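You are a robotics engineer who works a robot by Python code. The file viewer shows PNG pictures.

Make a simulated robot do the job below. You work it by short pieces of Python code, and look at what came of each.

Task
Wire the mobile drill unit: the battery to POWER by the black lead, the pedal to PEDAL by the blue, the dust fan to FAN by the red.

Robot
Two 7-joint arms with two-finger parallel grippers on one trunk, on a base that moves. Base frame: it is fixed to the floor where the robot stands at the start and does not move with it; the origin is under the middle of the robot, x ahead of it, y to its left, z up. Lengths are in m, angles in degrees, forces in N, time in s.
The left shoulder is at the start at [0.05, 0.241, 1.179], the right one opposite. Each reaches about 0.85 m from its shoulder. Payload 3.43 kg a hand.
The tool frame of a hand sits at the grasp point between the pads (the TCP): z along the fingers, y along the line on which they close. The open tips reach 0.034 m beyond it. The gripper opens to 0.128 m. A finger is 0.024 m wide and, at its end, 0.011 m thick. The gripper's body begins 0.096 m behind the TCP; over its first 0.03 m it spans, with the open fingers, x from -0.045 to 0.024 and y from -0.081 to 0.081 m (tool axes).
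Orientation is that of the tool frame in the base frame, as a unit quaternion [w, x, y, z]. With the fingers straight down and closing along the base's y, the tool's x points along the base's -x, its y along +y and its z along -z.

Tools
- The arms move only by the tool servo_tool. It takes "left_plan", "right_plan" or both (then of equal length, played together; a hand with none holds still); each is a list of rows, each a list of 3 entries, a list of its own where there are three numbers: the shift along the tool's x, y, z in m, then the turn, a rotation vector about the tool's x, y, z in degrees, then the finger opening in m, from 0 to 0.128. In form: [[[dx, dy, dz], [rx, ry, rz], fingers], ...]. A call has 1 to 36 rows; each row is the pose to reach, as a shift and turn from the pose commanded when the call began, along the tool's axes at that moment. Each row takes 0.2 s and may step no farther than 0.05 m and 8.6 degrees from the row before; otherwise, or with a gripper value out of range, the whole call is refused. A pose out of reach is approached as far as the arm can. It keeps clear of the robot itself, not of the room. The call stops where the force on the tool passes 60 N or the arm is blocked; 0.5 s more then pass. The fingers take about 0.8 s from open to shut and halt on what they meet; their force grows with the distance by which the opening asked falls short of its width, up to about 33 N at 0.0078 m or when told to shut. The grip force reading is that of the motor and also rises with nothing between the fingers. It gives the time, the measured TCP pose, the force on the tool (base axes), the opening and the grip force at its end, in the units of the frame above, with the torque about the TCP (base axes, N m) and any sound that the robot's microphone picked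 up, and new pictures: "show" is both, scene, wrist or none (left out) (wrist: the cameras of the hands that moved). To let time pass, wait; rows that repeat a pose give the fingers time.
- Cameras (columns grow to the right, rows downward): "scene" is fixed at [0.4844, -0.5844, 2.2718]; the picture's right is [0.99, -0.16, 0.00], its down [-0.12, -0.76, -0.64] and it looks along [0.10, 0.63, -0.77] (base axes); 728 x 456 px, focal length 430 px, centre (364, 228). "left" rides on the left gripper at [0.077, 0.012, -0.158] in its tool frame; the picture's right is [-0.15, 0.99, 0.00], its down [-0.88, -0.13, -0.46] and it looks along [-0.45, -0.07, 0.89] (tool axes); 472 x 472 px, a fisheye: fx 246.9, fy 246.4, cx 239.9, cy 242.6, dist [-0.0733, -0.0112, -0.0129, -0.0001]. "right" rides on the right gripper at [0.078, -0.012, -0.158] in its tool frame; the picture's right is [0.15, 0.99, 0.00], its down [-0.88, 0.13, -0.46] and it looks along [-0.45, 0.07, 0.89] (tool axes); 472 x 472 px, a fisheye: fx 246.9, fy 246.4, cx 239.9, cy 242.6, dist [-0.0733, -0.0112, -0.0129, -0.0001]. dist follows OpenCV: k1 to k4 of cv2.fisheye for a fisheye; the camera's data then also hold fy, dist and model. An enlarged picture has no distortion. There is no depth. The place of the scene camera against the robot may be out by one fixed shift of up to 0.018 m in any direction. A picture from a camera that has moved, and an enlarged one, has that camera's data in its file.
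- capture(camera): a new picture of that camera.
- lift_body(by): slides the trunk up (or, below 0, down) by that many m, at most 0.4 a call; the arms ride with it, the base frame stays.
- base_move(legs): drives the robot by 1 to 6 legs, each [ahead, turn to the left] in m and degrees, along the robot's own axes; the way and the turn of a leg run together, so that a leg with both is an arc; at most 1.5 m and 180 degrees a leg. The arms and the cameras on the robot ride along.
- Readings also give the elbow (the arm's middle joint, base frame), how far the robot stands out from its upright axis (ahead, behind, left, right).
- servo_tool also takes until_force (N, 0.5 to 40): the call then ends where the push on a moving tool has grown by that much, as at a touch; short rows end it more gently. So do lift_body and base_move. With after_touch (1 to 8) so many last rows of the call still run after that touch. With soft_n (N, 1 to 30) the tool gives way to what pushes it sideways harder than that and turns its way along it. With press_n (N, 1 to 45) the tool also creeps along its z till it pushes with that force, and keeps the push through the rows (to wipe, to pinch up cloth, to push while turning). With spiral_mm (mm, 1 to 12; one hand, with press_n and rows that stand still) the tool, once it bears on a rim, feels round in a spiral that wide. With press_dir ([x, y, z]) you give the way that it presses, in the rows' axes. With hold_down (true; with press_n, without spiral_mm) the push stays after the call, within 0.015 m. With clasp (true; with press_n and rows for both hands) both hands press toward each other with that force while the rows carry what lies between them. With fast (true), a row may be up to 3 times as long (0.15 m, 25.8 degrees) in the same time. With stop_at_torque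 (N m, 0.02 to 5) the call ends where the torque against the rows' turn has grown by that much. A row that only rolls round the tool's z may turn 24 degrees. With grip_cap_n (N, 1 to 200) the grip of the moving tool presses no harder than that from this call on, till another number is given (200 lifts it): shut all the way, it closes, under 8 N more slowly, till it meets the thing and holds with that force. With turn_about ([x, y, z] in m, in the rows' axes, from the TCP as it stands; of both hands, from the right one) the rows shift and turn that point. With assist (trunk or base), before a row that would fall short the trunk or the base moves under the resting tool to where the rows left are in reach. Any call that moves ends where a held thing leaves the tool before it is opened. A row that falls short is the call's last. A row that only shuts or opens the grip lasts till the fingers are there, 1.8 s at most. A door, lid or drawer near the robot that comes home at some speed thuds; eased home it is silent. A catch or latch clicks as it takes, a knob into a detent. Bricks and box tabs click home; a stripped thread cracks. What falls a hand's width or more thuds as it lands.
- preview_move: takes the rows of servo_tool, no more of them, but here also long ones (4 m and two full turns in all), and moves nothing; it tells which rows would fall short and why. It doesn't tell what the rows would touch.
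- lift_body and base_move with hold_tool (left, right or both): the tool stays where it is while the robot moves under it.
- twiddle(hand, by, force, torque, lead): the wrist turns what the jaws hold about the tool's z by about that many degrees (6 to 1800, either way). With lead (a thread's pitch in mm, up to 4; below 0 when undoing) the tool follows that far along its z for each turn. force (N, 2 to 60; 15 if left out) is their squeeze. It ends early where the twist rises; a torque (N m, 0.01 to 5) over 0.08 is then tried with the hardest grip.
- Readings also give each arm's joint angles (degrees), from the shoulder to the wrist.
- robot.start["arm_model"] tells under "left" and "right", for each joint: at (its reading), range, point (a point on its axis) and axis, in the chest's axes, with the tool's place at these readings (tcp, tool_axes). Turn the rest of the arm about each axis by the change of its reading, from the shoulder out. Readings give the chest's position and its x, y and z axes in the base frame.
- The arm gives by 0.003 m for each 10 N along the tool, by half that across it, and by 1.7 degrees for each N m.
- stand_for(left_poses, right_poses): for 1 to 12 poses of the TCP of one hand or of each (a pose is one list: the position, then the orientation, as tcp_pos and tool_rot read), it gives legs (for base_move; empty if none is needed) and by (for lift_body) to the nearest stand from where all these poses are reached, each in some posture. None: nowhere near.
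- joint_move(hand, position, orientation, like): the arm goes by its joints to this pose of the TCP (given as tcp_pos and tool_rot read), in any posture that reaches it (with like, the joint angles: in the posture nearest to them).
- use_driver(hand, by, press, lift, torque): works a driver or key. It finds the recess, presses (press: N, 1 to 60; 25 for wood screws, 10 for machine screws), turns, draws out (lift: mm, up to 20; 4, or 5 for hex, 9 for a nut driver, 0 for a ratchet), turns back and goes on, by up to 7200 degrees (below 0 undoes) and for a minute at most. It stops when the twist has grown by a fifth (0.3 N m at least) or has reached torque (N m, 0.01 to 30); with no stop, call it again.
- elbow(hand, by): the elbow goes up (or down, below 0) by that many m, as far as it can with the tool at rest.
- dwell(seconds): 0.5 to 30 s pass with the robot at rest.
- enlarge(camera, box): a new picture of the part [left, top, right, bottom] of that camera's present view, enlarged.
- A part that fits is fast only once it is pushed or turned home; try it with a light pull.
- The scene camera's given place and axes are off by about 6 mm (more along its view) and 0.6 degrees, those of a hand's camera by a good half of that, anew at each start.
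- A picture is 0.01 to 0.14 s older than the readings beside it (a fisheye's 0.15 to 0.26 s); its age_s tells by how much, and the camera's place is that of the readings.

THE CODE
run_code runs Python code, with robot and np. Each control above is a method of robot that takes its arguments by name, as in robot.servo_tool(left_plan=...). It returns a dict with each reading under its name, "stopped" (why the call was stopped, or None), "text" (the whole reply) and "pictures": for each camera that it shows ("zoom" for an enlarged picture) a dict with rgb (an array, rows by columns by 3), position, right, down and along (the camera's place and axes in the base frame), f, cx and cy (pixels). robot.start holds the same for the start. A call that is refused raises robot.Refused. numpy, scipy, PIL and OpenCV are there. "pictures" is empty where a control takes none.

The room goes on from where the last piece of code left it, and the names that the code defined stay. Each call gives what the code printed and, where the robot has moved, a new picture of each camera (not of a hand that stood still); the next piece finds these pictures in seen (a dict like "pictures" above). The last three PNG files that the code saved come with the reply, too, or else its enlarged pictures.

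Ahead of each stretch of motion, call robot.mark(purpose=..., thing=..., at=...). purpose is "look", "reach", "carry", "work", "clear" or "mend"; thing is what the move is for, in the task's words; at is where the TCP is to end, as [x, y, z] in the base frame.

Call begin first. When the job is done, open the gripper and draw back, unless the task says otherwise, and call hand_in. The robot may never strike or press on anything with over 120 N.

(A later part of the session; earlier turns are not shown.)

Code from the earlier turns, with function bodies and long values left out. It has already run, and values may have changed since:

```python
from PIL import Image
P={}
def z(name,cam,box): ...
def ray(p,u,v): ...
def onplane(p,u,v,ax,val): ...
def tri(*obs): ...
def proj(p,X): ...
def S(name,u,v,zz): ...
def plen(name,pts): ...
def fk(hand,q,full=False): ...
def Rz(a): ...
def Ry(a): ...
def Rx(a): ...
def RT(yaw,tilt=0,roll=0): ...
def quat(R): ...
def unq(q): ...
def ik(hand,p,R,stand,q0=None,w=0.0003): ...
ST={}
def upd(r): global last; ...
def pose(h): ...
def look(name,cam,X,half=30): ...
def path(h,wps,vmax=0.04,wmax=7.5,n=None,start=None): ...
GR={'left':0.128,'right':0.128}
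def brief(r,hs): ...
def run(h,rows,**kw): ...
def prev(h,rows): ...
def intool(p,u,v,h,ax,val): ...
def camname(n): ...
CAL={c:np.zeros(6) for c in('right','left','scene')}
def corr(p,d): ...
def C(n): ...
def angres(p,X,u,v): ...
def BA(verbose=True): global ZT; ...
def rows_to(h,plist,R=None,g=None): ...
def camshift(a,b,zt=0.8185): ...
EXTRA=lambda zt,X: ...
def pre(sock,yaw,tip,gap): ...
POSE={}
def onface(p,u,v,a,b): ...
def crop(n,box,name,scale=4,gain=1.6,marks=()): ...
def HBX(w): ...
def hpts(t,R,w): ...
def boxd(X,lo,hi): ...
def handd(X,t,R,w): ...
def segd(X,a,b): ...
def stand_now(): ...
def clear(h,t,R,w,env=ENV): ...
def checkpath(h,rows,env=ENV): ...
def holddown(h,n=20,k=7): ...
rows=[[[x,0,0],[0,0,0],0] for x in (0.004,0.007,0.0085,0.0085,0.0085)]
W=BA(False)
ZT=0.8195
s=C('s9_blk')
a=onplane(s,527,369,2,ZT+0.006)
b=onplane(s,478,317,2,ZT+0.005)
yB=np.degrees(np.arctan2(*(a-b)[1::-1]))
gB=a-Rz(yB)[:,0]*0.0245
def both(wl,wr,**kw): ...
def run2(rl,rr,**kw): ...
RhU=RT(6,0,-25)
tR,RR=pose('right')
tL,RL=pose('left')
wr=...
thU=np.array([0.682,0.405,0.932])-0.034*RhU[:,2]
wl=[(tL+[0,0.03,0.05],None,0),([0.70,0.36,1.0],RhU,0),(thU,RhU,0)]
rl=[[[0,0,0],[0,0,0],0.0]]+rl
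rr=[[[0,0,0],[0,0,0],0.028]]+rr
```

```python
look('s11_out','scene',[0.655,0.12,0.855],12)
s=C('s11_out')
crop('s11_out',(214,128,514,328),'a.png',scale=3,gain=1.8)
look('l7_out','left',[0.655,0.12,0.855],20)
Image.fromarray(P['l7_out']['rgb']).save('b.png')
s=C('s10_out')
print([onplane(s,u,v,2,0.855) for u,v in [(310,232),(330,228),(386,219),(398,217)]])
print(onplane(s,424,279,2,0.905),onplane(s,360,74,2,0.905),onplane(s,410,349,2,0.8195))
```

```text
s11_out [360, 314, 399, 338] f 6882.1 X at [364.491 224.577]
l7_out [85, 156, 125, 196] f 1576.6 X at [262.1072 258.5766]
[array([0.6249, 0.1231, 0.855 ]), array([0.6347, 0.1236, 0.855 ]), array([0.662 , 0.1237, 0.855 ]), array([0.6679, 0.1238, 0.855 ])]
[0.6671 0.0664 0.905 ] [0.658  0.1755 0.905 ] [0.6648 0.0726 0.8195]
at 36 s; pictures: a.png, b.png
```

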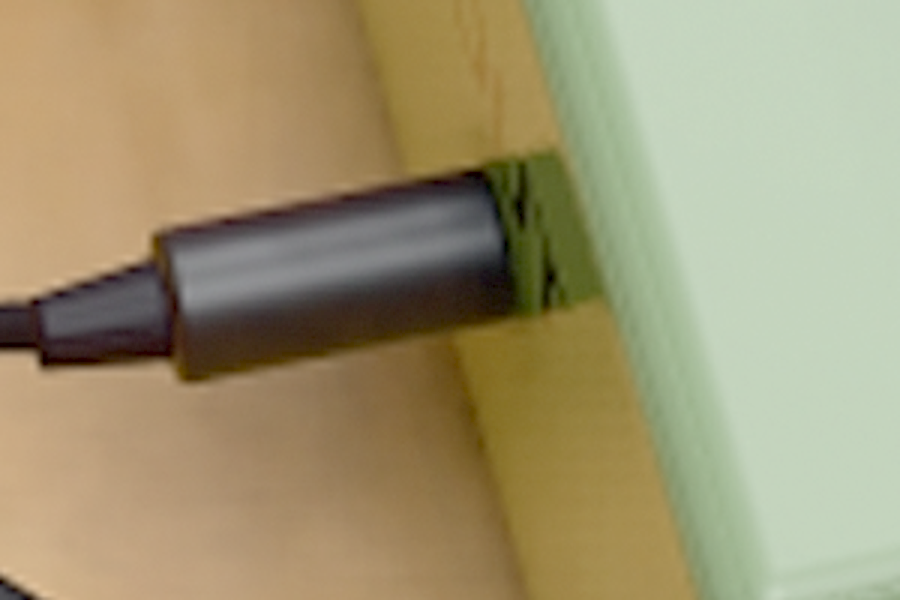

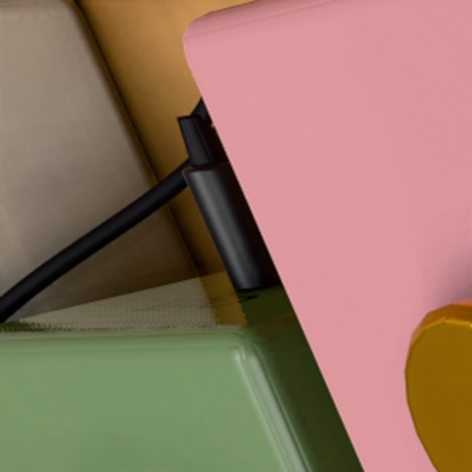

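```python
MOUNT={'right':dict(position=np.array([0.0775,-0.0118,-0.1583]),right=np.array([0.1465,0.9892,0]),down=np.array([-0.8805,0.1303,-0.4558]),along=np.array([-0.4509,0.0668,0.8901])),
       'left':dict(position=np.array([0.0775,0.0118,-0.158]),right=np.array([-0.1465,0.9892,0]),down=np.array([-0.8805,-0.1303,-0.4558]),along=np.array([-0.4509,-0.0668,0.8901]))}
def T(n):
    h=camname(n);q={k:v for k,v in P[n].items() if k!='rgb'};q.update(MOUNT[h]);return corr(q,CAL[h])
def picpose(n):
    h=camname(n);p=P[n];m=MOUNT[h]
    R=np.array([p['right'],p['down'],p['along']]).T@np.array([m['right'],m['down'],m['along']]);return np.array(p['position'])-R@m['position'],R
print(picpose('r12_blk')[0],pose('right')[0])
t=(picpose('r12_blk')[0]+pose('right')[0])/2;s_=t[2]-0.826
pts=[onplane(T('r12_blk'),u,v,2,s_) for u,v in [(204,360),(212,308),(230,180),(238,108)]];print(pts)
print('fingers',onplane(T('r12_blk'),135,194,2,0.034),onplane(T('r12_blk'),336,223,2,0.034))
print('A ref',[onplane(T('r3_blk'),u,v,2,0.9008-0.826) for u,v in [(262,345),(266,311),(280,200),(286,155)]],onplane(T('r4_blk'),189,367,2,0.0285),onplane(T('r5_blk'),173,389,2,0.0285),onplane(T('r6_out'),232,133,2,0.0285),onplane(T('r7_out'),215,215,2,0.0285))
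```

```text
[ 0.8739 -0.1681  0.8926] [ 0.8724 -0.1673  0.8932]
[array([-0.0268,  0.0004,  0.0669]), array([-0.0168,  0.0005,  0.0669]), array([0.0063, 0.0003, 0.0669]), array([ 0.0183, -0.0001,  0.0669])]
fingers [ 0.0129 -0.014   0.034 ] [0.0128 0.0148 0.034 ]
A ref [array([-0.0245, -0.0053,  0.0748]), array([-0.0159, -0.0055,  0.0748]), array([ 0.0103, -0.0057,  0.0748]), array([ 0.0202, -0.0057,  0.0748])] [-0.0232  0.0002  0.0285] [-0.0232  0.0007  0.0285] [-0.0234  0.0007  0.0285] [-0.0234  0.0006  0.0285]
at 36 s; pictures: none, as the robot has not moved
```

```python
def descend(h,dx,dy,dyaw,h0,touch=0.8545):
    d=h0-touch;rv=[0,0,-dyaw];g=GR[h]
    rows=[[[dx*0.8,dy*0.8,(d-0.005)*0.4],[0,0,-dyaw*0.8],g],[[dx,dy,(d-0.005)*0.75],rv,g],[[dx,dy,d-0.005],rv,g]]+[[[dx,dy,zz],rv,g] for zz in np.arange(d-0.0035,d+0.0065,0.0012)]
    return run(h,rows,until_force=2.0)
r=descend('right',-0.0026,0.0,0,0.8929)
look('r13_blk','right',[0.875,-0.172,0.825],30);print(picpose('r13_blk')[0])
if r['stopped']:
    r=run('right',[[[0,0,-0.0003],[0,0,0],0.0]])
    look('r14_blk','right',[0.875,-0.172,0.825],30);print(picpose('r14_blk')[0])
```

```text
right pos [ 0.8753 -0.1707  0.8539] yaw -60.4 zaxis [-0.0055 -0.0014 -1.    ] F [-1.1, 0.6, -0.2] T [-0.03, -0.01, 0.01] w 0.0276 gf 0.0 q [79.9, 59.9, -91.6, 66.3, -90.4, 78.9, -92.7]
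stopped: stopped in row 9 (right hand): the force on the tool changed by as much as was asked; the commanded pose now lies on the row's line, as far along as the tool got clock 39.2 {"right joints allow a turn about the tool's z of": [260.0, -80.0], 'stopped in row 9 (right hand)': "the force on the tool changed by as much as was asked; the commanded pose now lies on the row's line, as far along as the tool got"}
r13_blk [210, 194, 270, 254] f 1760.8 X at [236.0098 239.1095]
[ 0.8752 -0.1717  0.8539]
right pos [ 0.8753 -0.1706  0.8538] yaw -60.4 zaxis [-0.0055 -0.0014 -1.    ] F [-0.2, -0.3, -0.1] T [0.01, -0.01, 0.01] w 0.0106 gf 33.0 q [79.9, 59.9, -91.6, 66.3, -90.4, 78.9, -92.7]
stopped: None clock 40.0 {"right joints allow a turn about the tool's z of": [260.0, -80.0]}
r14_blk [210, 194, 270, 254] f 1760.8 X at [235.9114 239.4186]
[ 0.8752 -0.1717  0.8539]
at 40 s; pictures: scene, right, 123_zoom.png, 126_zoom.png
```

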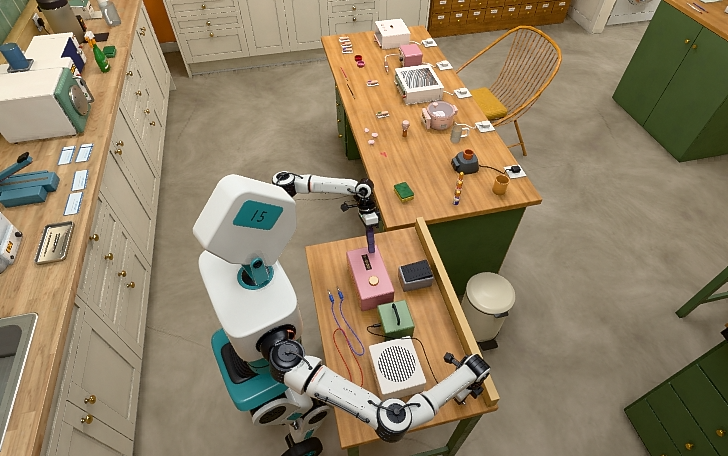

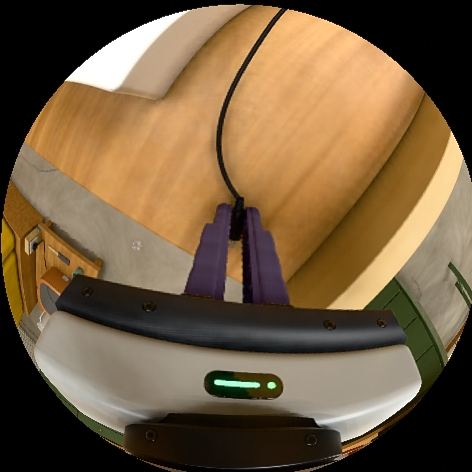

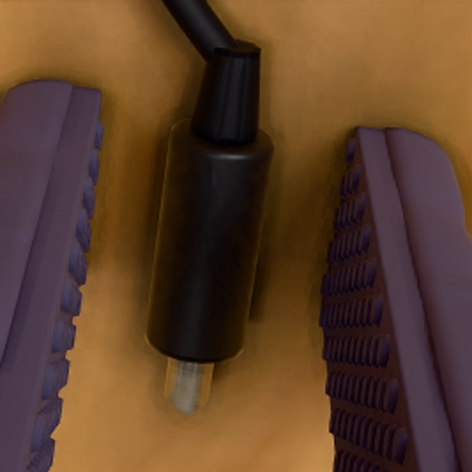

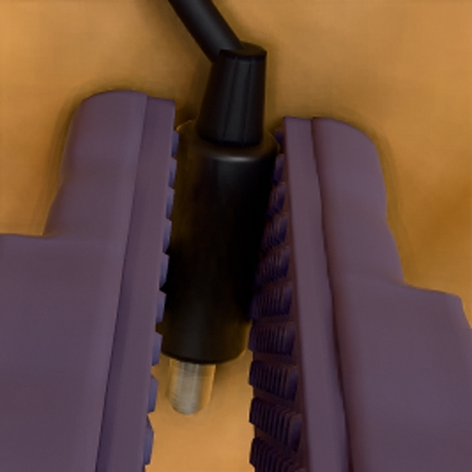

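```python
tipB=onplane(T('r14_blk'),184,416,2,0.028);print(tipB,onplane(T('r14_blk'),242,47,2,0.028))
p=C('l2_unit');a,b=onplane(p,25,268,2,0.908),onplane(p,436,305,2,0.908);print(a,b,np.degrees(np.arctan2(-(b-a)[0],(b-a)[1])),W['POWER'])
tgt=pre([0.581,0.395,0.86],6.0,[tipB[0],0.0005,0.028],0.010);print(tgt)
rows=path('right',[([0.862,-0.152,0.94],RT(-56),0),([0.74,-0.07,1.05],RT(-32),0),([0.59,0.04,1.06],RT(-8),0),([0.535,0.24,1.0],RT(6),0),([0.54,0.365,0.925],RT(6),0),(tgt,RT(6),0)],vmax=0.036)
m=checkpath('right',rows);prev('right',rows)
```

```text
[-0.0236  0.0003  0.028 ] [0.0218 0.0005 0.028 ]
[0.604  0.2102 0.908 ] [0.5809 0.4296 0.908 ] 6.017830311354507 [0.583  0.3944 0.8591]
[0.5476 0.391  0.888 ]
{'hand': (0.009, 31), 'fore': (0.063, 31), 'unit': (0.019, 31), 'knob': (0.088, 31), 'pedal': (0.2, 31), 'fan': (0.071, 7), 'handle': (0.126, 14)}
32 rows; every row is in reach
at 40 s; pictures: scene
```

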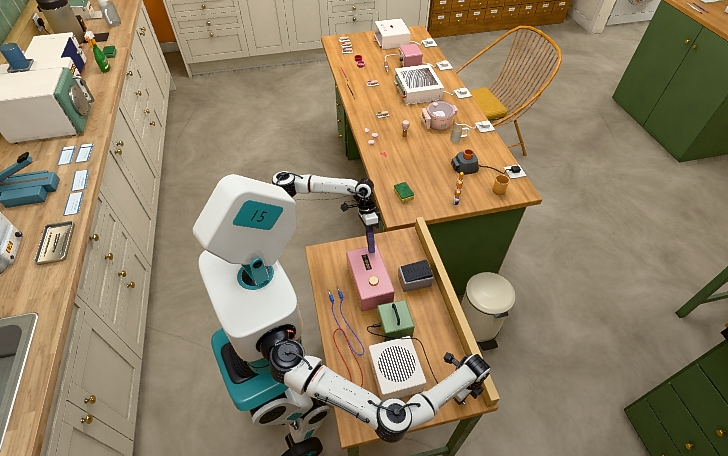

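```python
tfin=tgt+Rz(6)[:,0]*0.024
for yaw,tilt,roll,tp in [(6,0,-25,[0.682,0.405]),(6,0,-38,[0.686,0.41]),(6,0,-45,[0.686,0.41]),(0,0,-40,[0.686,0.41]),(6,-8,-40,[0.686,0.41])]:
    R=RT(yaw,tilt,roll);t=np.array(tp+[0.915])-0.034*R[:,2]
    q,e,pts=ik('left',t,R,stand_now(),q0=ST['left_joint angles'])
    X=hpts(tfin,RT(6),0.011)
    print((yaw,tilt,roll),round(e,4),np.round(q),handd(X,t,R,0),segd(X,pts[3],pts[5])-0.04)
```

```text
(6, 0, -25) 0.0 [  83.   35.  -82.   74.  -74.   82. -157.] 0.010521658046338483 0.05657510820703642
(6, 0, -38) 0.0 [  77.   37.  -76.   66.  -65.   83. -169.] 0.039004620683616084 0.1038124861992539
(6, 0, -45) 0.0 [  68.   35.  -61.   61.  -69.   88. -172.] 0.04624719771357389 0.10465370049857578
(0, 0, -40) 0.0051 [  62.   26.  -41.   60.  -90.  102. -172.] 0.04763208590018334 0.07728181684225835
(6, -8, -40) 0.0028 [  66.   22.  -43.   50.  -90.  106. -172.] 0.05412247851297584 0.0710447871658223
at 40 s; pictures: none, as the robot has not moved
```

```python
RhU=RT(8,0,-37);thU=np.array([0.686,0.41,0.925])-0.034*RhU[:,2]
rl=path('left',[(thU,RhU,0)],n=10);rl=rl+[rl[-1]]*(len(rows)-10)
print(robot.preview_move(left_plan=rl,right_plan=rows)['text'])
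robot.mark(purpose='carry',thing='black lead, second plug to POWER',at=tgt.tolist())
r=run2(rl,rows)
look('r15_wide','right',[0.581,0.395,0.86],90);look('s12','scene',[0.56,0.30,0.85],45);look('r15','right',[0.577,0.395,0.86],22)
```

```text
every row is in reach
left pos [0.6843 0.43   0.9534] yaw 8.1 zaxis [ 0.0838 -0.5931 -0.8008] F [-0.3, 0.1, 1.1] T [-0.02, 0.01, 0.0] w 0.0 gf 25.8 q [78.6, 37.9, -76.5, 69.3, -65.5, 81.6, -163.9]
right pos [0.5478 0.3918 0.892 ] yaw 5.6 zaxis [-0.0001  0.002  -1.    ] F [-0.5, 1.6, 0.2] T [0.02, 0.02, -0.01] w 0.0106 gf 33.5 q [87.8, -15.5, -97.0, 67.1, -89.5, 83.2, -82.6]
stopped: None clock 46.8 {"left joints allow a turn about the tool's z of": [10.0, -360.0], "right joints allow a turn about the tool's z of": [250.0, -80.0]}
r15_wide [146, 167, 326, 347] f 559.7 X at [238.4639 226.8297]
s12 [275, 243, 419, 333] f 2174.5 X at [362.699  227.4463]
r15 [215, 231, 259, 275] f 1760.8 X at [235.3503 238.3074]
at 47 s; pictures: scene, right, left, 133_zoom.png, 135_zoom.png, 137_zoom.png
```

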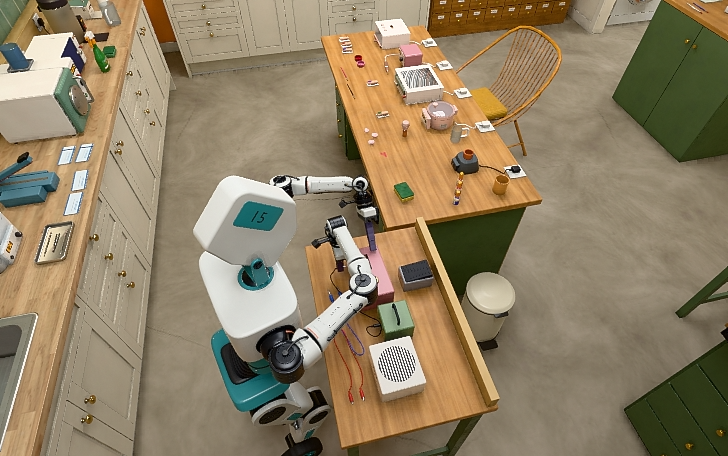

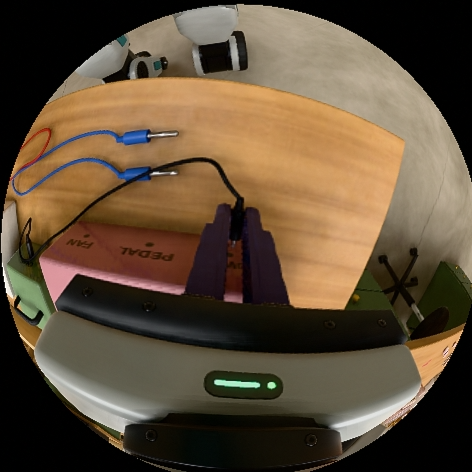

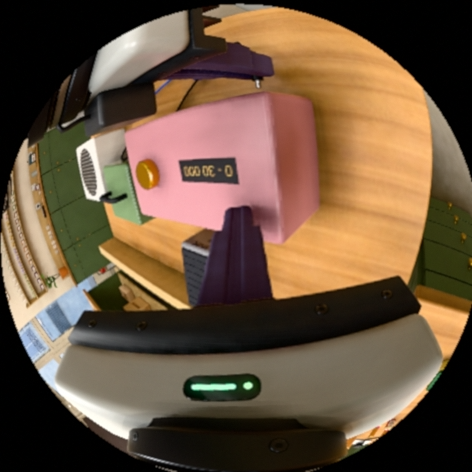

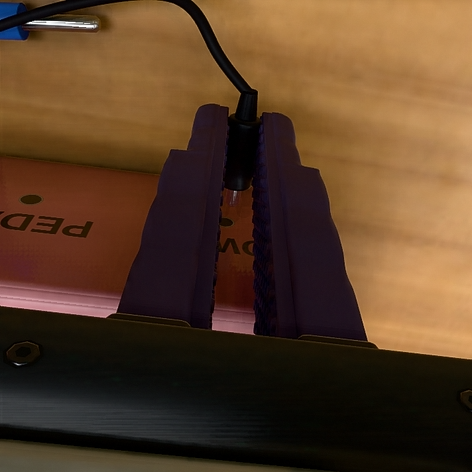

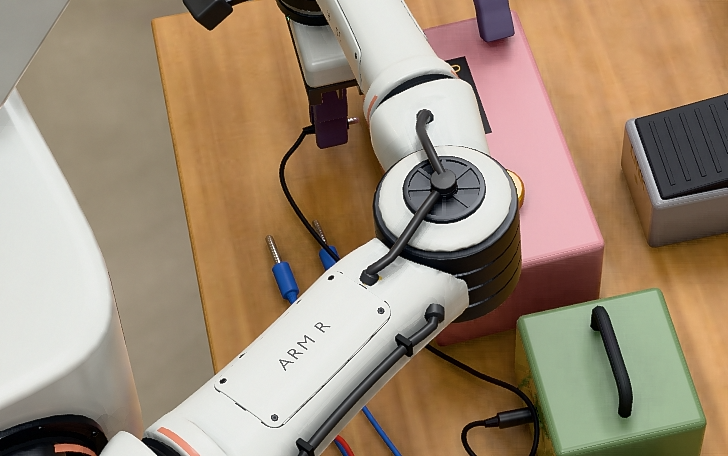

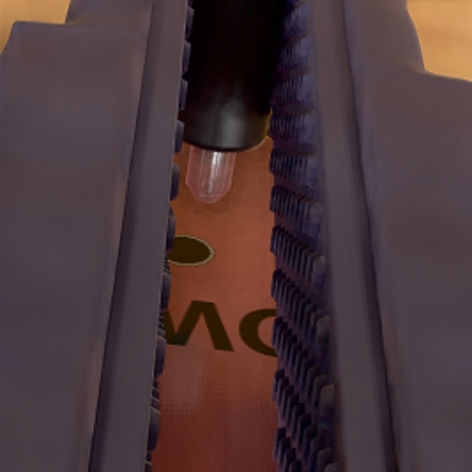

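```python
def holeest(n,hole,nw,e1,e2,tz,zt=0.82):
    # hole in tool frame, face from its bottom edge on the table (tool taken as upright)
    a=onplane(T(nw),*e1,2,tz-zt);b=onplane(T(nw),*e2,2,tz-zt)
    H=onface(T(n),*hole,a,b);return H,np.degrees(np.arctan2((b-a)[0],(b-a)[1])),tz-H[2]
print('ref OUT',picpose('r6_out')[0],POSE['r6_out'][0],picpose('r7_out')[0],POSE['r7_out'][0],picpose('r8_out')[0],POSE['r8_out'][0])
print(holeest('r6_out',(205,203),'r6_wide',(103,149),(372,184),0.8817),holeest('r7_out',(213.5,232.5),'r7_wide',(100,157),(375,192),0.883))
print(picpose('r15')[0],pose('right')[0],picpose('r15')[1][:,2])
crop('r15_wide',(0,110,340,260),'a.png',scale=3,gain=2);crop('r15',(130,100,310,290),'b.png',scale=4)
print(proj(T('r15_wide'),onplane(T('r15'),270,135,2,0.07)))
```

```text
ref OUT [0.615  0.1203 0.8817] [0.6136 0.1207 0.8815] [0.6223 0.1194 0.8828] [0.6222 0.1191 0.8825] [0.6235 0.1184 0.8888] [0.6228 0.1192 0.8887]
(array([-0.0325, -0.0013,  0.027 ]), np.float64(-0.06611113957429747), np.float64(0.8547287116069385)) (array([-0.0257,  0.0007,  0.0282]), np.float64(0.23469935922712903), np.float64(0.8547775217538318))
[0.5476 0.3907 0.8914] [0.5478 0.3918 0.892 ] [-0.0006 -0.0006 -1.    ]
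[251.9033 185.4017]
at 47 s; pictures: a.png, b.png
```

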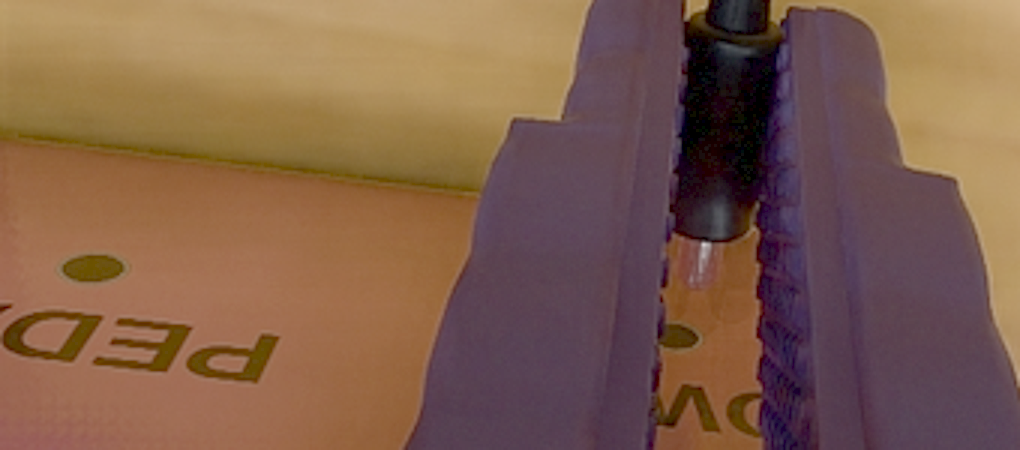

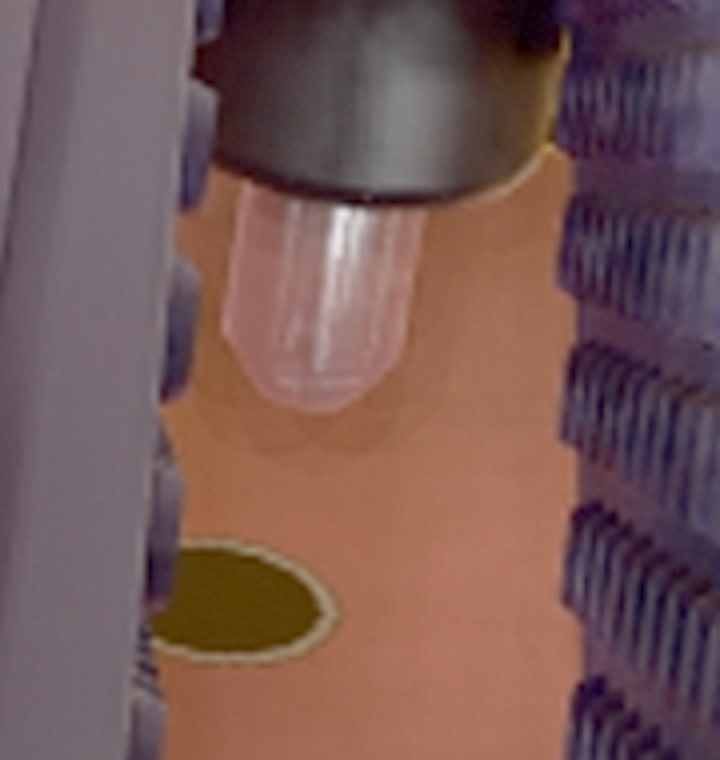

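```python
print(holeest('r15',(183.5,250.5),'r15_wide',(0,155),(158,174),0.8917))
print(holeest('r15_wide',(31,199),'r15_wide',(0,155),(158,174),0.8917))
print('tip',onplane(T('r15'),209,203,2,0.028),onplane(T('r15'),209,203,2,0.0325))
look('l8','left',[0.575,0.394,0.86],18)
print(onplane(T('r6_out'),232,133,2,0.0325))
```

```text
(array([-0.0354, -0.0011,  0.0365]), np.float64(0.5911972572947655), np.float64(0.8552195825897585))
(array([-0.0361, -0.0765,  0.0371]), np.float64(0.5911972572947655), np.float64(0.8546478850649942))
tip [-0.0234  0.0007  0.028 ] [-0.0259  0.001   0.0325]
l8 [244, 75, 280, 111] f 1760.8 X at [227.8758 255.9916]
[-0.0256  0.0009  0.0325]
at 47 s; pictures: 140_zoom.png
```

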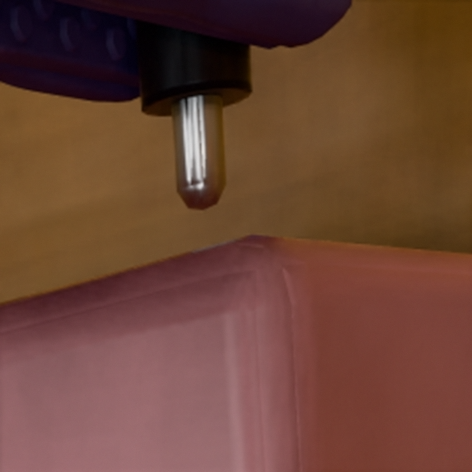

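```python
robot.mark(purpose='work',thing='drill unit, hold it down',at=(thU-[0,0,0.012]).tolist())
r=holddown('left',20,8)
look('r16','right',[0.577,0.395,0.86],22)
print('hole now',onplane(T('r15'),183.5,250.5,2,0.0318),picpose('r16')[0],pose('right')[0])
```

```text
left pos [0.6829 0.43   0.9486] yaw 8.2 zaxis [ 0.0934 -0.6029 -0.7923] F [-3.1, 4.3, 20.0] T [-0.13, 0.17, -0.09] w 0.0 gf 25.6 q [77.7, 37.7, -76.1, 68.5, -65.3, 81.2, -165.1]
stopped: None clock 48.5 {'left_mean force': [-2.93, 1.45, 14.41], 'left_still pressing with': 20, 'right_mean force': [0.17, 0.03, -0.01], "left joints allow a turn about the tool's z of": [0.0, -360.0]}
r16 [216, 232, 260, 276] f 1760.8 X at [236.809  237.9427]
hole now [-0.0326 -0.0013  0.0318] [0.5462 0.3892 0.8924] [0.5464 0.3905 0.8924]
at 49 s; pictures: scene, left, 143_zoom.png
```

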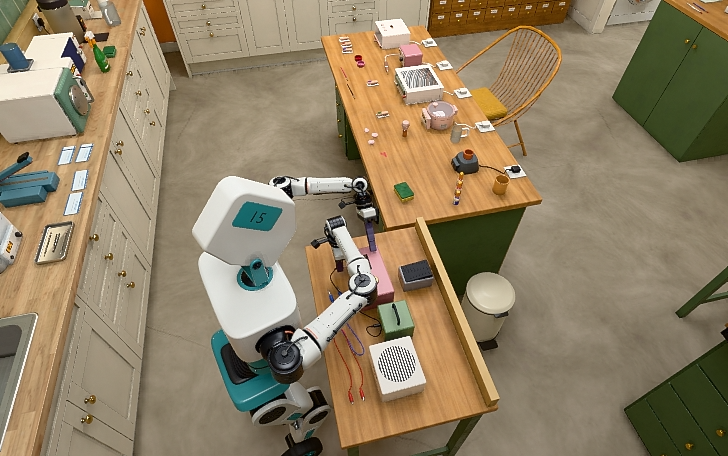

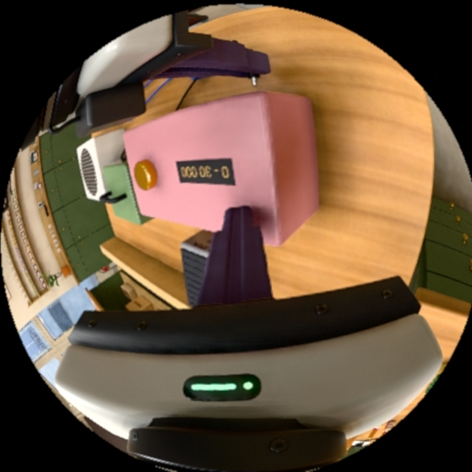

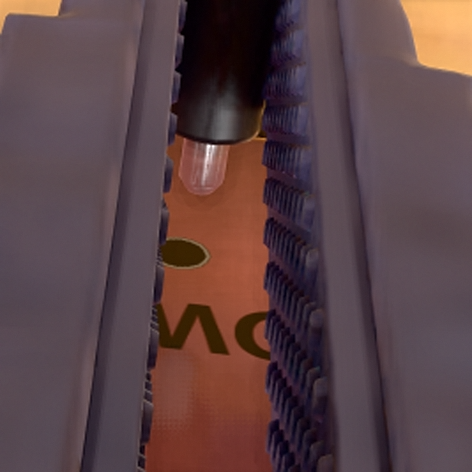

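```python
def approach(h,gap,dy,dz,over=0.004,f=5.0,rv=[0,0,0]):
    g=GR[h];x1=max(gap-0.003,0.001)
    rows=[[[-x1*0.45,dy*0.75,dz*0.75],[v*0.7 for v in rv],g],[[-x1,dy,dz],rv,g]]+[[[-x,dy,dz],rv,g] for x in np.arange(x1+0.00125,gap+over+1e-6,0.00125)]
    return run(h,rows,until_force=f)
H=onplane(T('r16'),178,252.5,2,0.0324);tp=onplane(T('r16'),201,195,2,0.028);print(H,tp)
robot.mark(purpose='work',thing='black plug into POWER',at=[0.567,0.39,0.888])
r=approach('right',tp[0]+0.0003-H[0],H[1]-tp[1],0.0044)
look('r17','right',[0.577,0.394,0.86],22);crop('r17',(130,130,330,330),'b.png',scale=4);print(picpose('r17')[0])
```

```text
[-0.0343 -0.0009  0.0324] [-0.0234  0.0006  0.028 ]
right pos [0.5583 0.3897 0.8883] yaw 5.5 zaxis [ 0.004   0.0002 -1.    ] F [0.2, -2.0, 2.2] T [-0.08, -0.07, -0.05] w 0.0106 gf 33.2 q [87.2, -15.4, -97.4, 65.0, -89.7, 82.9, -84.7]
stopped: stopped in row 6 (right hand): the force on the tool changed by as much as was asked; the commanded pose now lies on the row's line, as far along as the tool got clock 50.3 {'left_still pressing with': 20, "right joints allow a turn about the tool's z of": [250.0, -80.0], 'stopped in row 6 (right hand)': "the force on the tool changed by as much as was asked; the commanded pose now lies on the row's line, as far along as the tool got"}
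r17 [217, 223, 261, 267] f 1760.8 X at [239.3179 232.6462]
[0.5587 0.3902 0.8874]
at 50 s; pictures: scene, right, b.png
```

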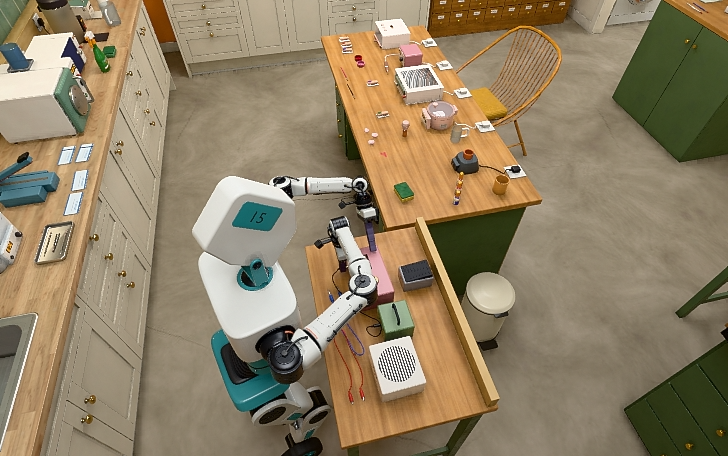

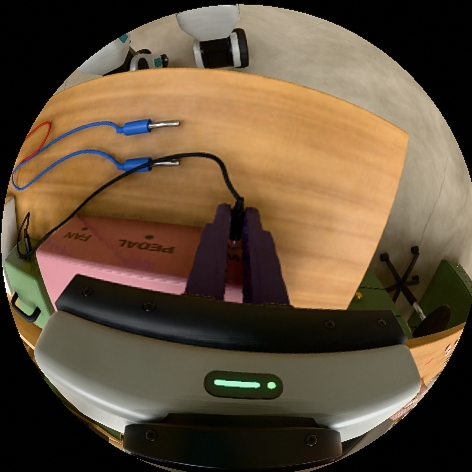

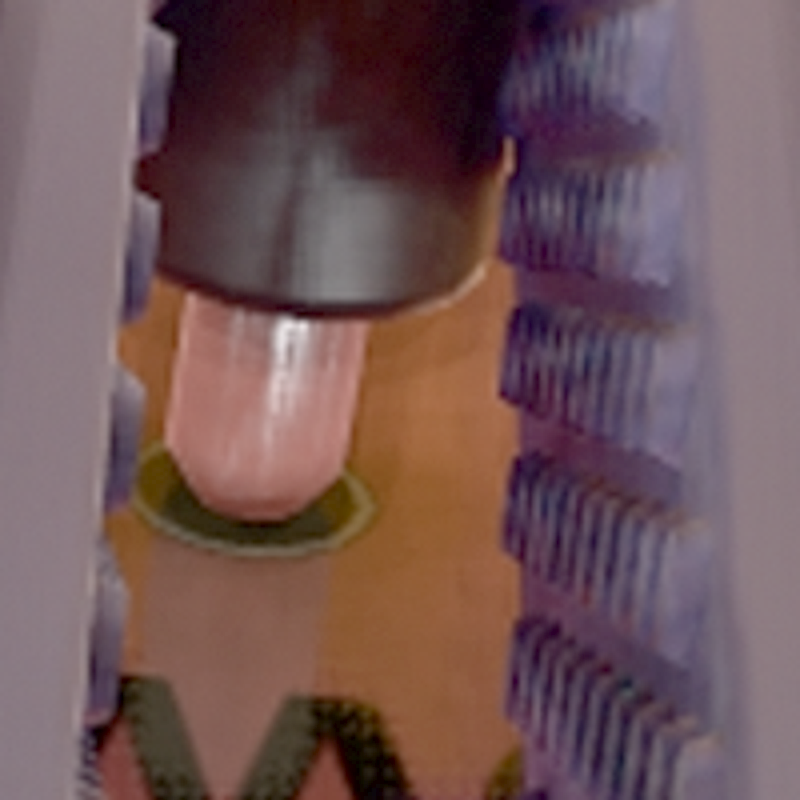

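```python
def pushhome(h,dist,dy=0,dz=0,f=18.0,step=0.002):
    xs=np.linspace(0,dist,int(np.ceil(dist/step))+1)[1:]
    return run(h,[[[-x,dy*min(1,x/0.003),dz*min(1,x/0.003)],[0,0,0],GR[h]] for x in xs],until_force=f)
r=pushhome('right',0.0175,-0.0004,-0.0007)
look('r18','right',[0.577,0.394,0.86],22);crop('r18',(130,130,330,330),'b.png',scale=4)
look('l9','left',[0.575,0.394,0.86],18);Image.fromarray(P['l9']['rgb']).save('a.png')
```

```text
right pos [0.5711 0.3917 0.8885] yaw 6.0 zaxis [-0.014  -0.0007 -0.9999] F [-9.1, -1.7, -2.1] T [-0.03, 0.28, -0.03] w 0.0106 gf 32.9 q [86.9, -15.3, -96.9, 61.7, -88.7, 83.1, -88.4]
stopped: None clock 52.5 {'left_still pressing with': 20, "right joints allow a turn about the tool's z of": [260.0, -80.0], 'heard': 'snap'}
r18 [218, 209, 262, 253] f 1760.8 X at [235.0434 240.7223]
l9 [243, 71, 279, 107] f 1722.1 X at [224.0547 260.2357]
at 52 s; pictures: scene, right, b.png, a.png
```

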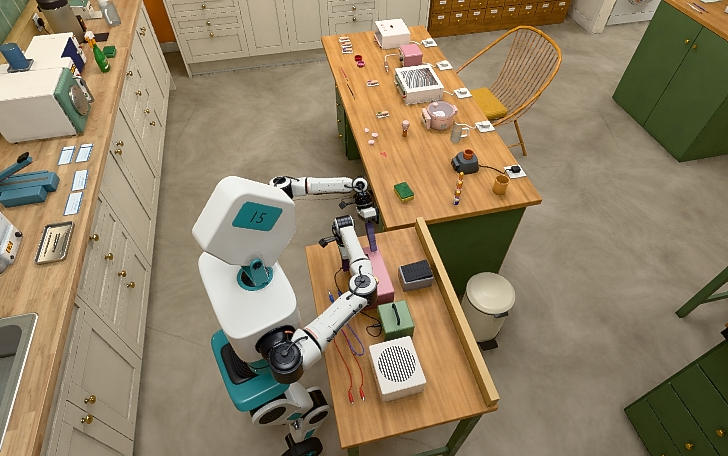

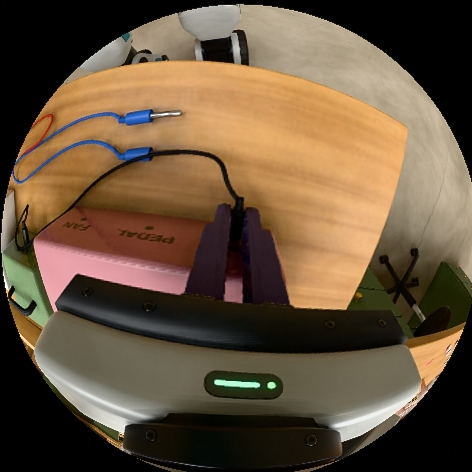

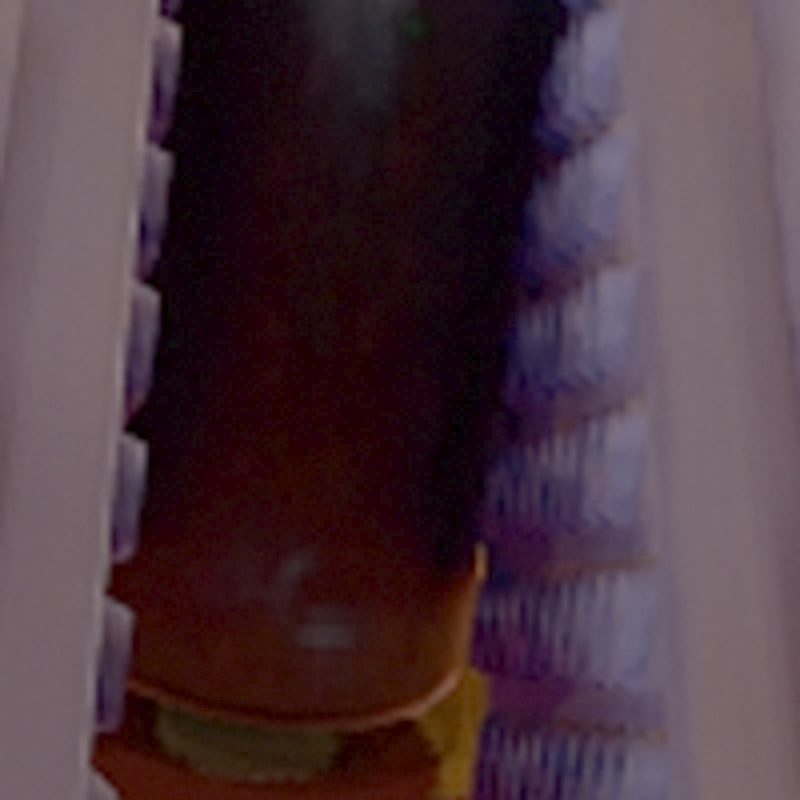

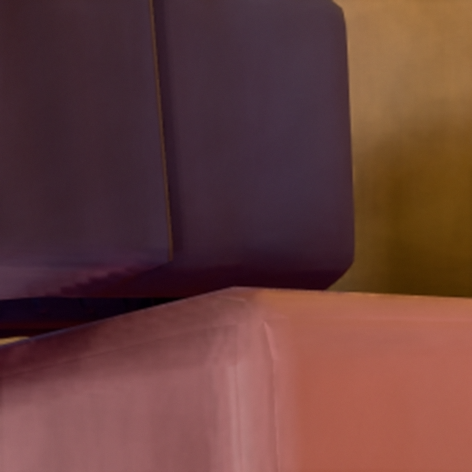

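```python
r=run('right',[[[x,0,0],[0,0,0],0] for x in (0.004,0.0068,0.0068,0.0068)])
print(W['b2tip'],W['b2front'],W['b2end'],W['b1tip'],W['b1front'],W['b1end'])
y2=np.degrees(np.arctan2(*(W['b2tip']-W['b2end'])[1::-1]));y1=np.degrees(np.arctan2(*(W['b1tip']-W['b1end'])[1::-1]));print(y1,y2)
g2=W['b2front']-Rz(y2)[:,0]*0.015;g2[2]=0.92
tR,RR=pose('right');GR['right']=0.026
rows=[[[0,0,0],[0,0,0],0.026]]+path('right',[(tR+[-0.005,0,0.04],RT(8),0.026),([0.54,0.33,0.945],RT(50),0.026),(g2,RT(y2),0.026)])
checkpath('right',rows);prev('right',rows);print(ik('right',g2-[0,0,0.066],RT(y2),stand_now(),q0=ST['right_joint angles'])[:2])
```

```text
right pos [0.5707 0.3915 0.8881] yaw 5.8 zaxis [-0.0003  0.006  -1.    ] F [0.4, 2.3, -2.0] T [0.07, 0.07, 0.02] w 0.0106 gf 33.1 q [87.2, -15.1, -97.2, 63.0, -89.5, 82.8, -87.2]
stopped: None clock 53.3 {'left_mean force': [-0.76, 3.38, 21.04], 'left_still pressing with': 20, 'right_mean force': [-1.0, 1.26, -2.26], "right joints allow a turn about the tool's z of": [260.0, -80.0]}
[0.5272 0.3307 0.8265] [0.533  0.3026 0.8269] [0.5407 0.2682 0.824 ] [0.4897 0.3228 0.8266] [0.4953 0.2947 0.8269] [0.5033 0.2596 0.8249]
102.12908875969454 102.15578936032546
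{'hand': (0.019, 3), 'fore': (0.088, 4), 'unit': (0.0, 0), 'knob': (0.072, 20), 'pedal': (0.18, 0), 'fan': (0.217, 20), 'handle': (0.159, 19)}
21 rows; every row is in reach
(array([  87.6129,    1.013 , -103.6252,   95.0211,  -93.6649,   76.6201,
       -167.2312]), np.float64(1.919474476818586e-06))
at 53 s; pictures: scene
```

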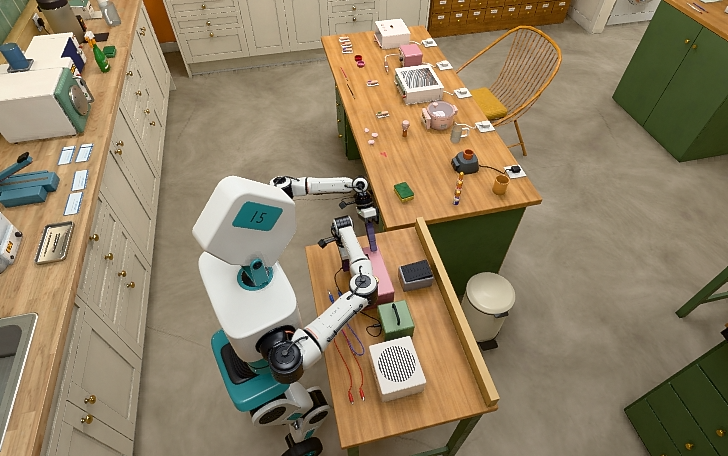

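```python
robot.mark(purpose='reach',thing='blue lead, first plug',at=[float(g2[0]),float(g2[1]),0.854])
r=run('right',rows)
look('r19','right',[0.53,0.30,0.83],70);look('s13','scene',[0.55,0.30,0.84],36);look('l10','left',[0.53,0.32,0.83],40)
```

```text
right pos [0.5347 0.2887 0.9202] yaw 102.3 zaxis [ 0.0016 -0.0013 -1.    ] F [0.2, 0.4, 0.6] T [-0.01, 0.01, -0.02] w 0.0259 gf 0.0 q [90.5, 2.8, -94.1, 97.7, -90.1, 86.0, -167.1]
stopped: None clock 59.0 {'left_still pressing with': 20, "right joints allow a turn about the tool's z of": [340.0, 0.0]}
r19 [172, 142, 312, 282] f 744.8 X at [233.0609 252.2228]
s13 [287, 254, 402, 326] f 2722.9 X at [362.503  225.5574]
l10 [182, 23, 262, 103] f 494.7 X at [254.8323 321.4055]
at 59 s; pictures: scene, right, 160_zoom.png, 162_zoom.png, 164_zoom.png
```

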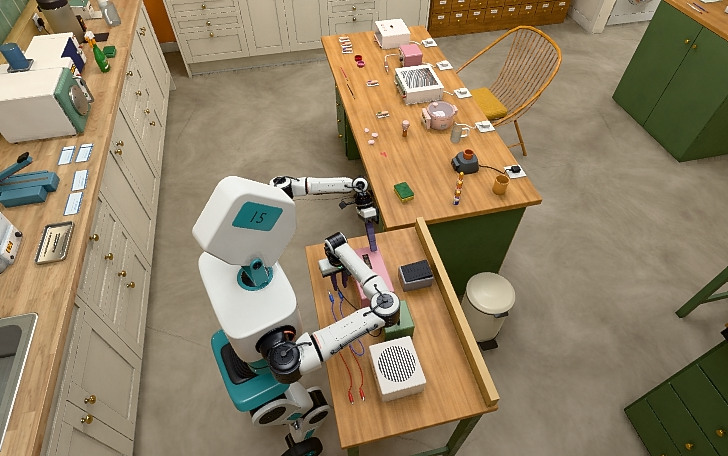

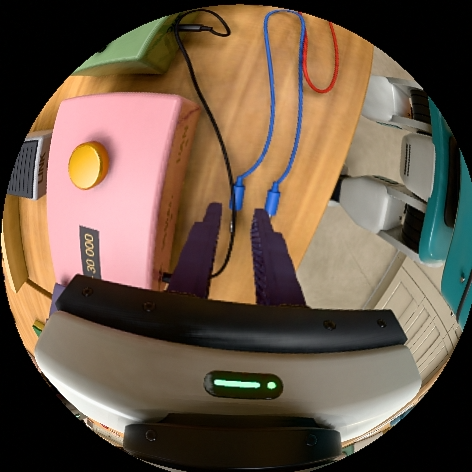

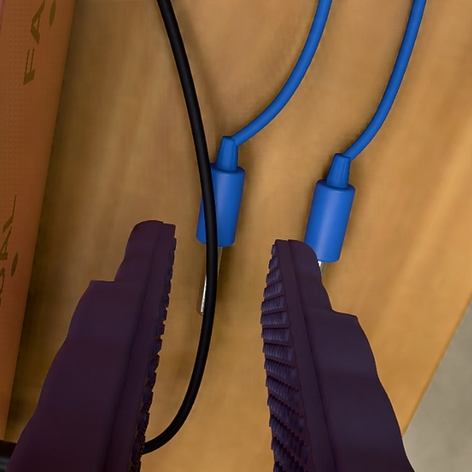

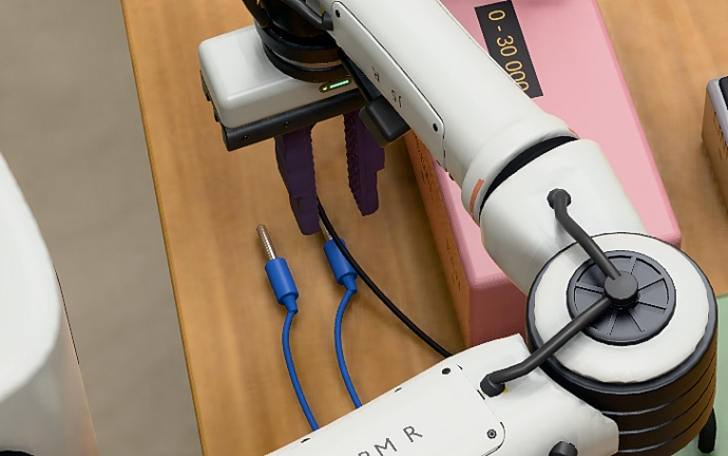

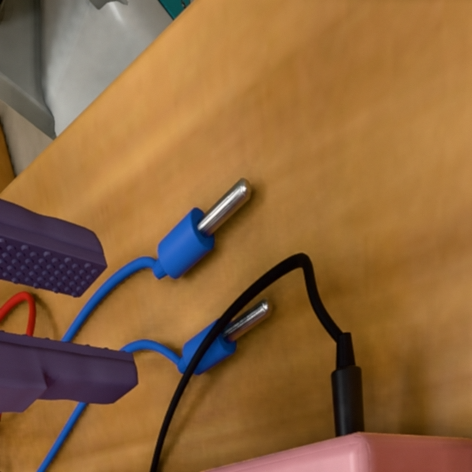

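```python
def curve3d(n1,pts1,n2,pts2):
    from scipy.interpolate import splprep,splev
    tck,_=splprep(np.array(pts2,float).T,s=0,k=min(3,len(pts2)-1));D=np.array(splev(np.linspace(0,1,400),tck)).T
    out=[];c1=C(n1);c2=C(n2)
    for u,v in pts1:
        zs=np.arange(0.815,0.95,0.0005);X=[onplane(c1,u,v,2,zz) for zz in zs]
        e=[np.linalg.norm(D-proj(c2,x),axis=1).min() for x in X];i=int(np.argmin(e));out.append(X[i]);print((u,v),X[i],round(e[i],1))
    return np.array(out)
curve3d('r19',[(164,0),(186,80),(203,160),(211,210),(212,260),(207,330),(193,390),(175,428),(150,445)],'l10',[(153,471),(165,425),(185,380),(210,338),(240,302),(270,277),(298,260),(308,268),(315,300),(338,338)])
print(tri((C('r19'),228,139),(C('l10'),181,364),(C('s13'),352,289)),tri((C('r19'),342,156),(C('l10'),156,265),(C('s13'),292,310)))
print(tri((C('l10'),247,184),(C('s13'),261,226)),tri((C('l10'),269,305),(C('r19'),203,314)))
```

```text
(164, 0) [0.5742 0.2336 0.8235] 0.4
(186, 80) [0.5603 0.2527 0.8275] 0.2
(203, 160) [0.5469 0.2738 0.8305] 0.2
(211, 210) [0.5387 0.2884 0.8315] 0.3
(212, 260) [0.5326 0.304  0.8345] 0.3
(207, 330) [0.5254 0.3289 0.8365] 0.4
(193, 390) [0.5215 0.3551 0.835 ] 0.3
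(175, 428) [0.5251 0.3624 0.852 ] 0.1
(150, 445) [0.5332 0.3616 0.8675] 0.4
(array([0.5406, 0.2664, 0.8266]), [0.0013, 0.0003, 0.0011]) (array([0.5027, 0.2582, 0.8265]), [0.0016, 0.0005, 0.0011])
(array([0.4903, 0.3213, 0.8266]), [0.0002, 0.0002]) (array([0.5277, 0.3283, 0.8257]), [0.0003, 0.0003])
at 59 s; pictures: none, as the robot has not moved
```

```python
U=Rz(y2)[:,0];V=-Rz(y2)[:,1];O2=np.array([0.5333,0.3007,0])
def uv(u,v,zz): return O2+U*u+V*v+[0,0,zz]
rows=path('right',[(uv(0.040,-0.028,0.893),RT(y2),0.026),(uv(0.047,-0.031,0.864),RT(y2),0.026),(uv(0.047,-0.027,0.858),RT(y2),0.026),(uv(0.045,0.0,0.858),RT(y2),0.026)],vmax=0.018)
checkpath('right',rows);prev('right',rows)
robot.mark(purpose='reach',thing='blue plug, brushing the black lead off it',at=uv(-0.015,0,0.854).tolist())
r=run('right',rows)
look('r20','right',[0.535,0.30,0.83],75);look('l11','left',[0.53,0.32,0.83],40)
```

```text
{'hand': (0.092, 9), 'fore': (0.154, 9), 'unit': (0.021, 0), 'knob': (0.067, 9), 'pedal': (0.189, 9), 'fan': (0.22, 0), 'handle': (0.16, 9)}
10 rows; every row is in reach
right pos [0.5256 0.3432 0.8594] yaw 102.3 zaxis [-0.0013 -0.0016 -1.    ] F [0.1, -0.7, -0.1] T [-0.01, 0.0, 0.0] w 0.0253 gf 0.0 q [84.4, -8.3, -99.4, 82.1, -94.2, 80.9, -170.9]
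stopped: None clock 61.2 {'left_still pressing with': 20, "right joints allow a turn about the tool's z of": [350.0, 0.0]}
r20 [173, 96, 323, 246] f 614.5 X at [229.8503 276.5102]
l11 [182, 23, 262, 103] f 494.7 X at [254.8415 321.3189]
at 61 s; pictures: scene, right, 169_zoom.png, 171_zoom.png
```

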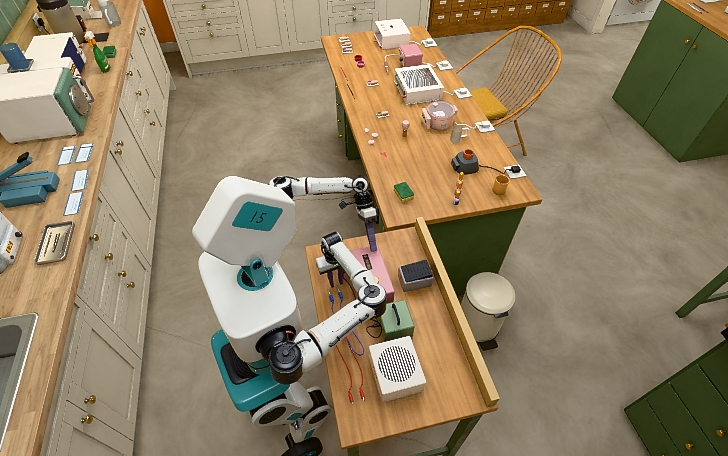

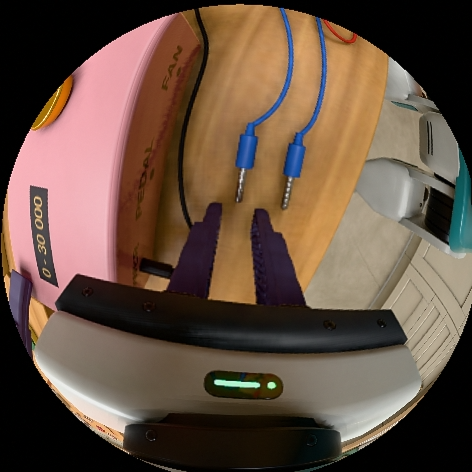

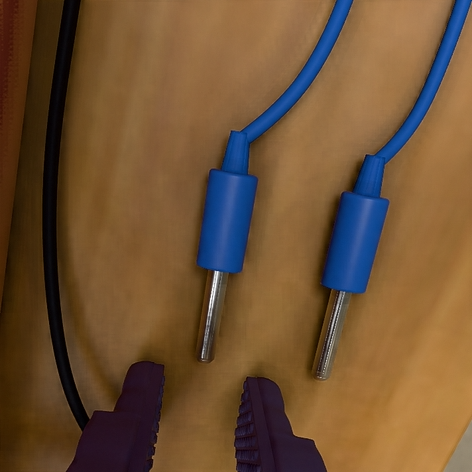

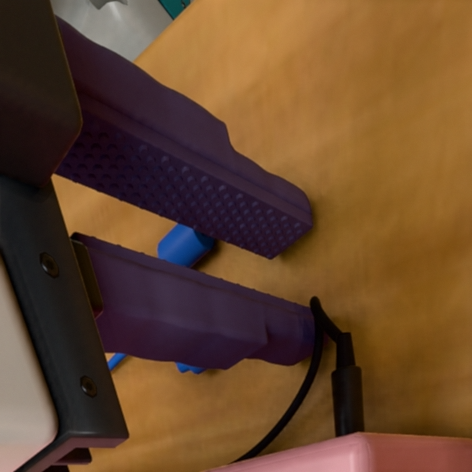

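```python
tz=(picpose('r20')[0][2]+pose('right')[0][2])/2;print(tz)
s_=tz-0.827
pts=[onplane(T('r20'),u,v,2,s_) for u,v in [(204,362),(219,268),(233,175),(240,132)]];print(pts)
print('dia',np.linalg.norm(onplane(T('r20'),202,220,2,s_)-onplane(T('r20'),250,226,2,s_)),np.linalg.norm(onplane(T('r20'),201,320,2,s_)-onplane(T('r20'),219,322,2,s_)))
print([onplane(T('r20'),u,v,2,s_) for u,v in [(320,379),(344,288),(365,198),(376,156)]])
```

```text
0.8588867520835
[array([ 0.0163, -0.0006,  0.0319]), array([ 0.0453, -0.0003,  0.0319]), array([ 0.0703, -0.0003,  0.0319]), array([ 0.0808, -0.0001,  0.0319])]
dia 0.013741805578675803 0.005526021766421538
[array([0.016 , 0.0369, 0.0319]), array([0.045 , 0.0374, 0.0319]), array([0.0699, 0.0371, 0.0319]), array([0.0805, 0.0373, 0.0319])]
at 61 s; pictures: none, as the robot has not moved
```

```python
g=0.026
rows=[[[x,-0.0007,0.0005],[0,0,0],g] for x in (0.008,0.023,0.040,0.054,0.0613)]
r=run('right',rows)
r=run('right',[[[0,0,zz],[0,0,0],g] for zz in np.arange(0.0012,0.011,0.0012)],until_force=2.0)
look('r21','right',[0.535,0.295,0.827],45);print(picpose('r21')[0])
```

```text
right pos [0.5372 0.2832 0.8586] yaw 102.3 zaxis [ 0.0013  0.0016 -1.    ] F [0.6, 0.6, -0.2] T [0.0, 0.0, -0.01] w 0.0256 gf 0.1 q [85.4, 3.0, -100.6, 96.5, -95.9, 79.8, -167.5]
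stopped: None clock 62.5 {'left_still pressing with': 20, "right joints allow a turn about the tool's z of": [350.0, 0.0]}
right pos [0.5393 0.2844 0.8542] yaw 102.3 zaxis [ 0.0013  0.0016 -1.    ] F [0.1, 0.8, 0.8] T [0.02, 0.06, 0.0] w 0.0256 gf 0.0 q [85.1, 3.0, -100.9, 96.2, -96.1, 79.5, -167.8]
stopped: stopped in row 5 (right hand): the force on the tool changed by as much as was asked; the commanded pose now lies on the row's line, as far along as the tool got clock 63.9 {'left_still pressing with': 20, "right joints allow a turn about the tool's z of": [350.0, 0.0], 'stopped in row 5 (right hand)': "the force on the tool changed by as much as was asked; the commanded pose now lies on the row's line, as far along as the tool got"}
r21 [196, 193, 286, 283] f 1255.7 X at [237.4366 235.0066]
[0.54   0.2841 0.8545]
at 64 s; pictures: scene, right, 176_zoom.png
```

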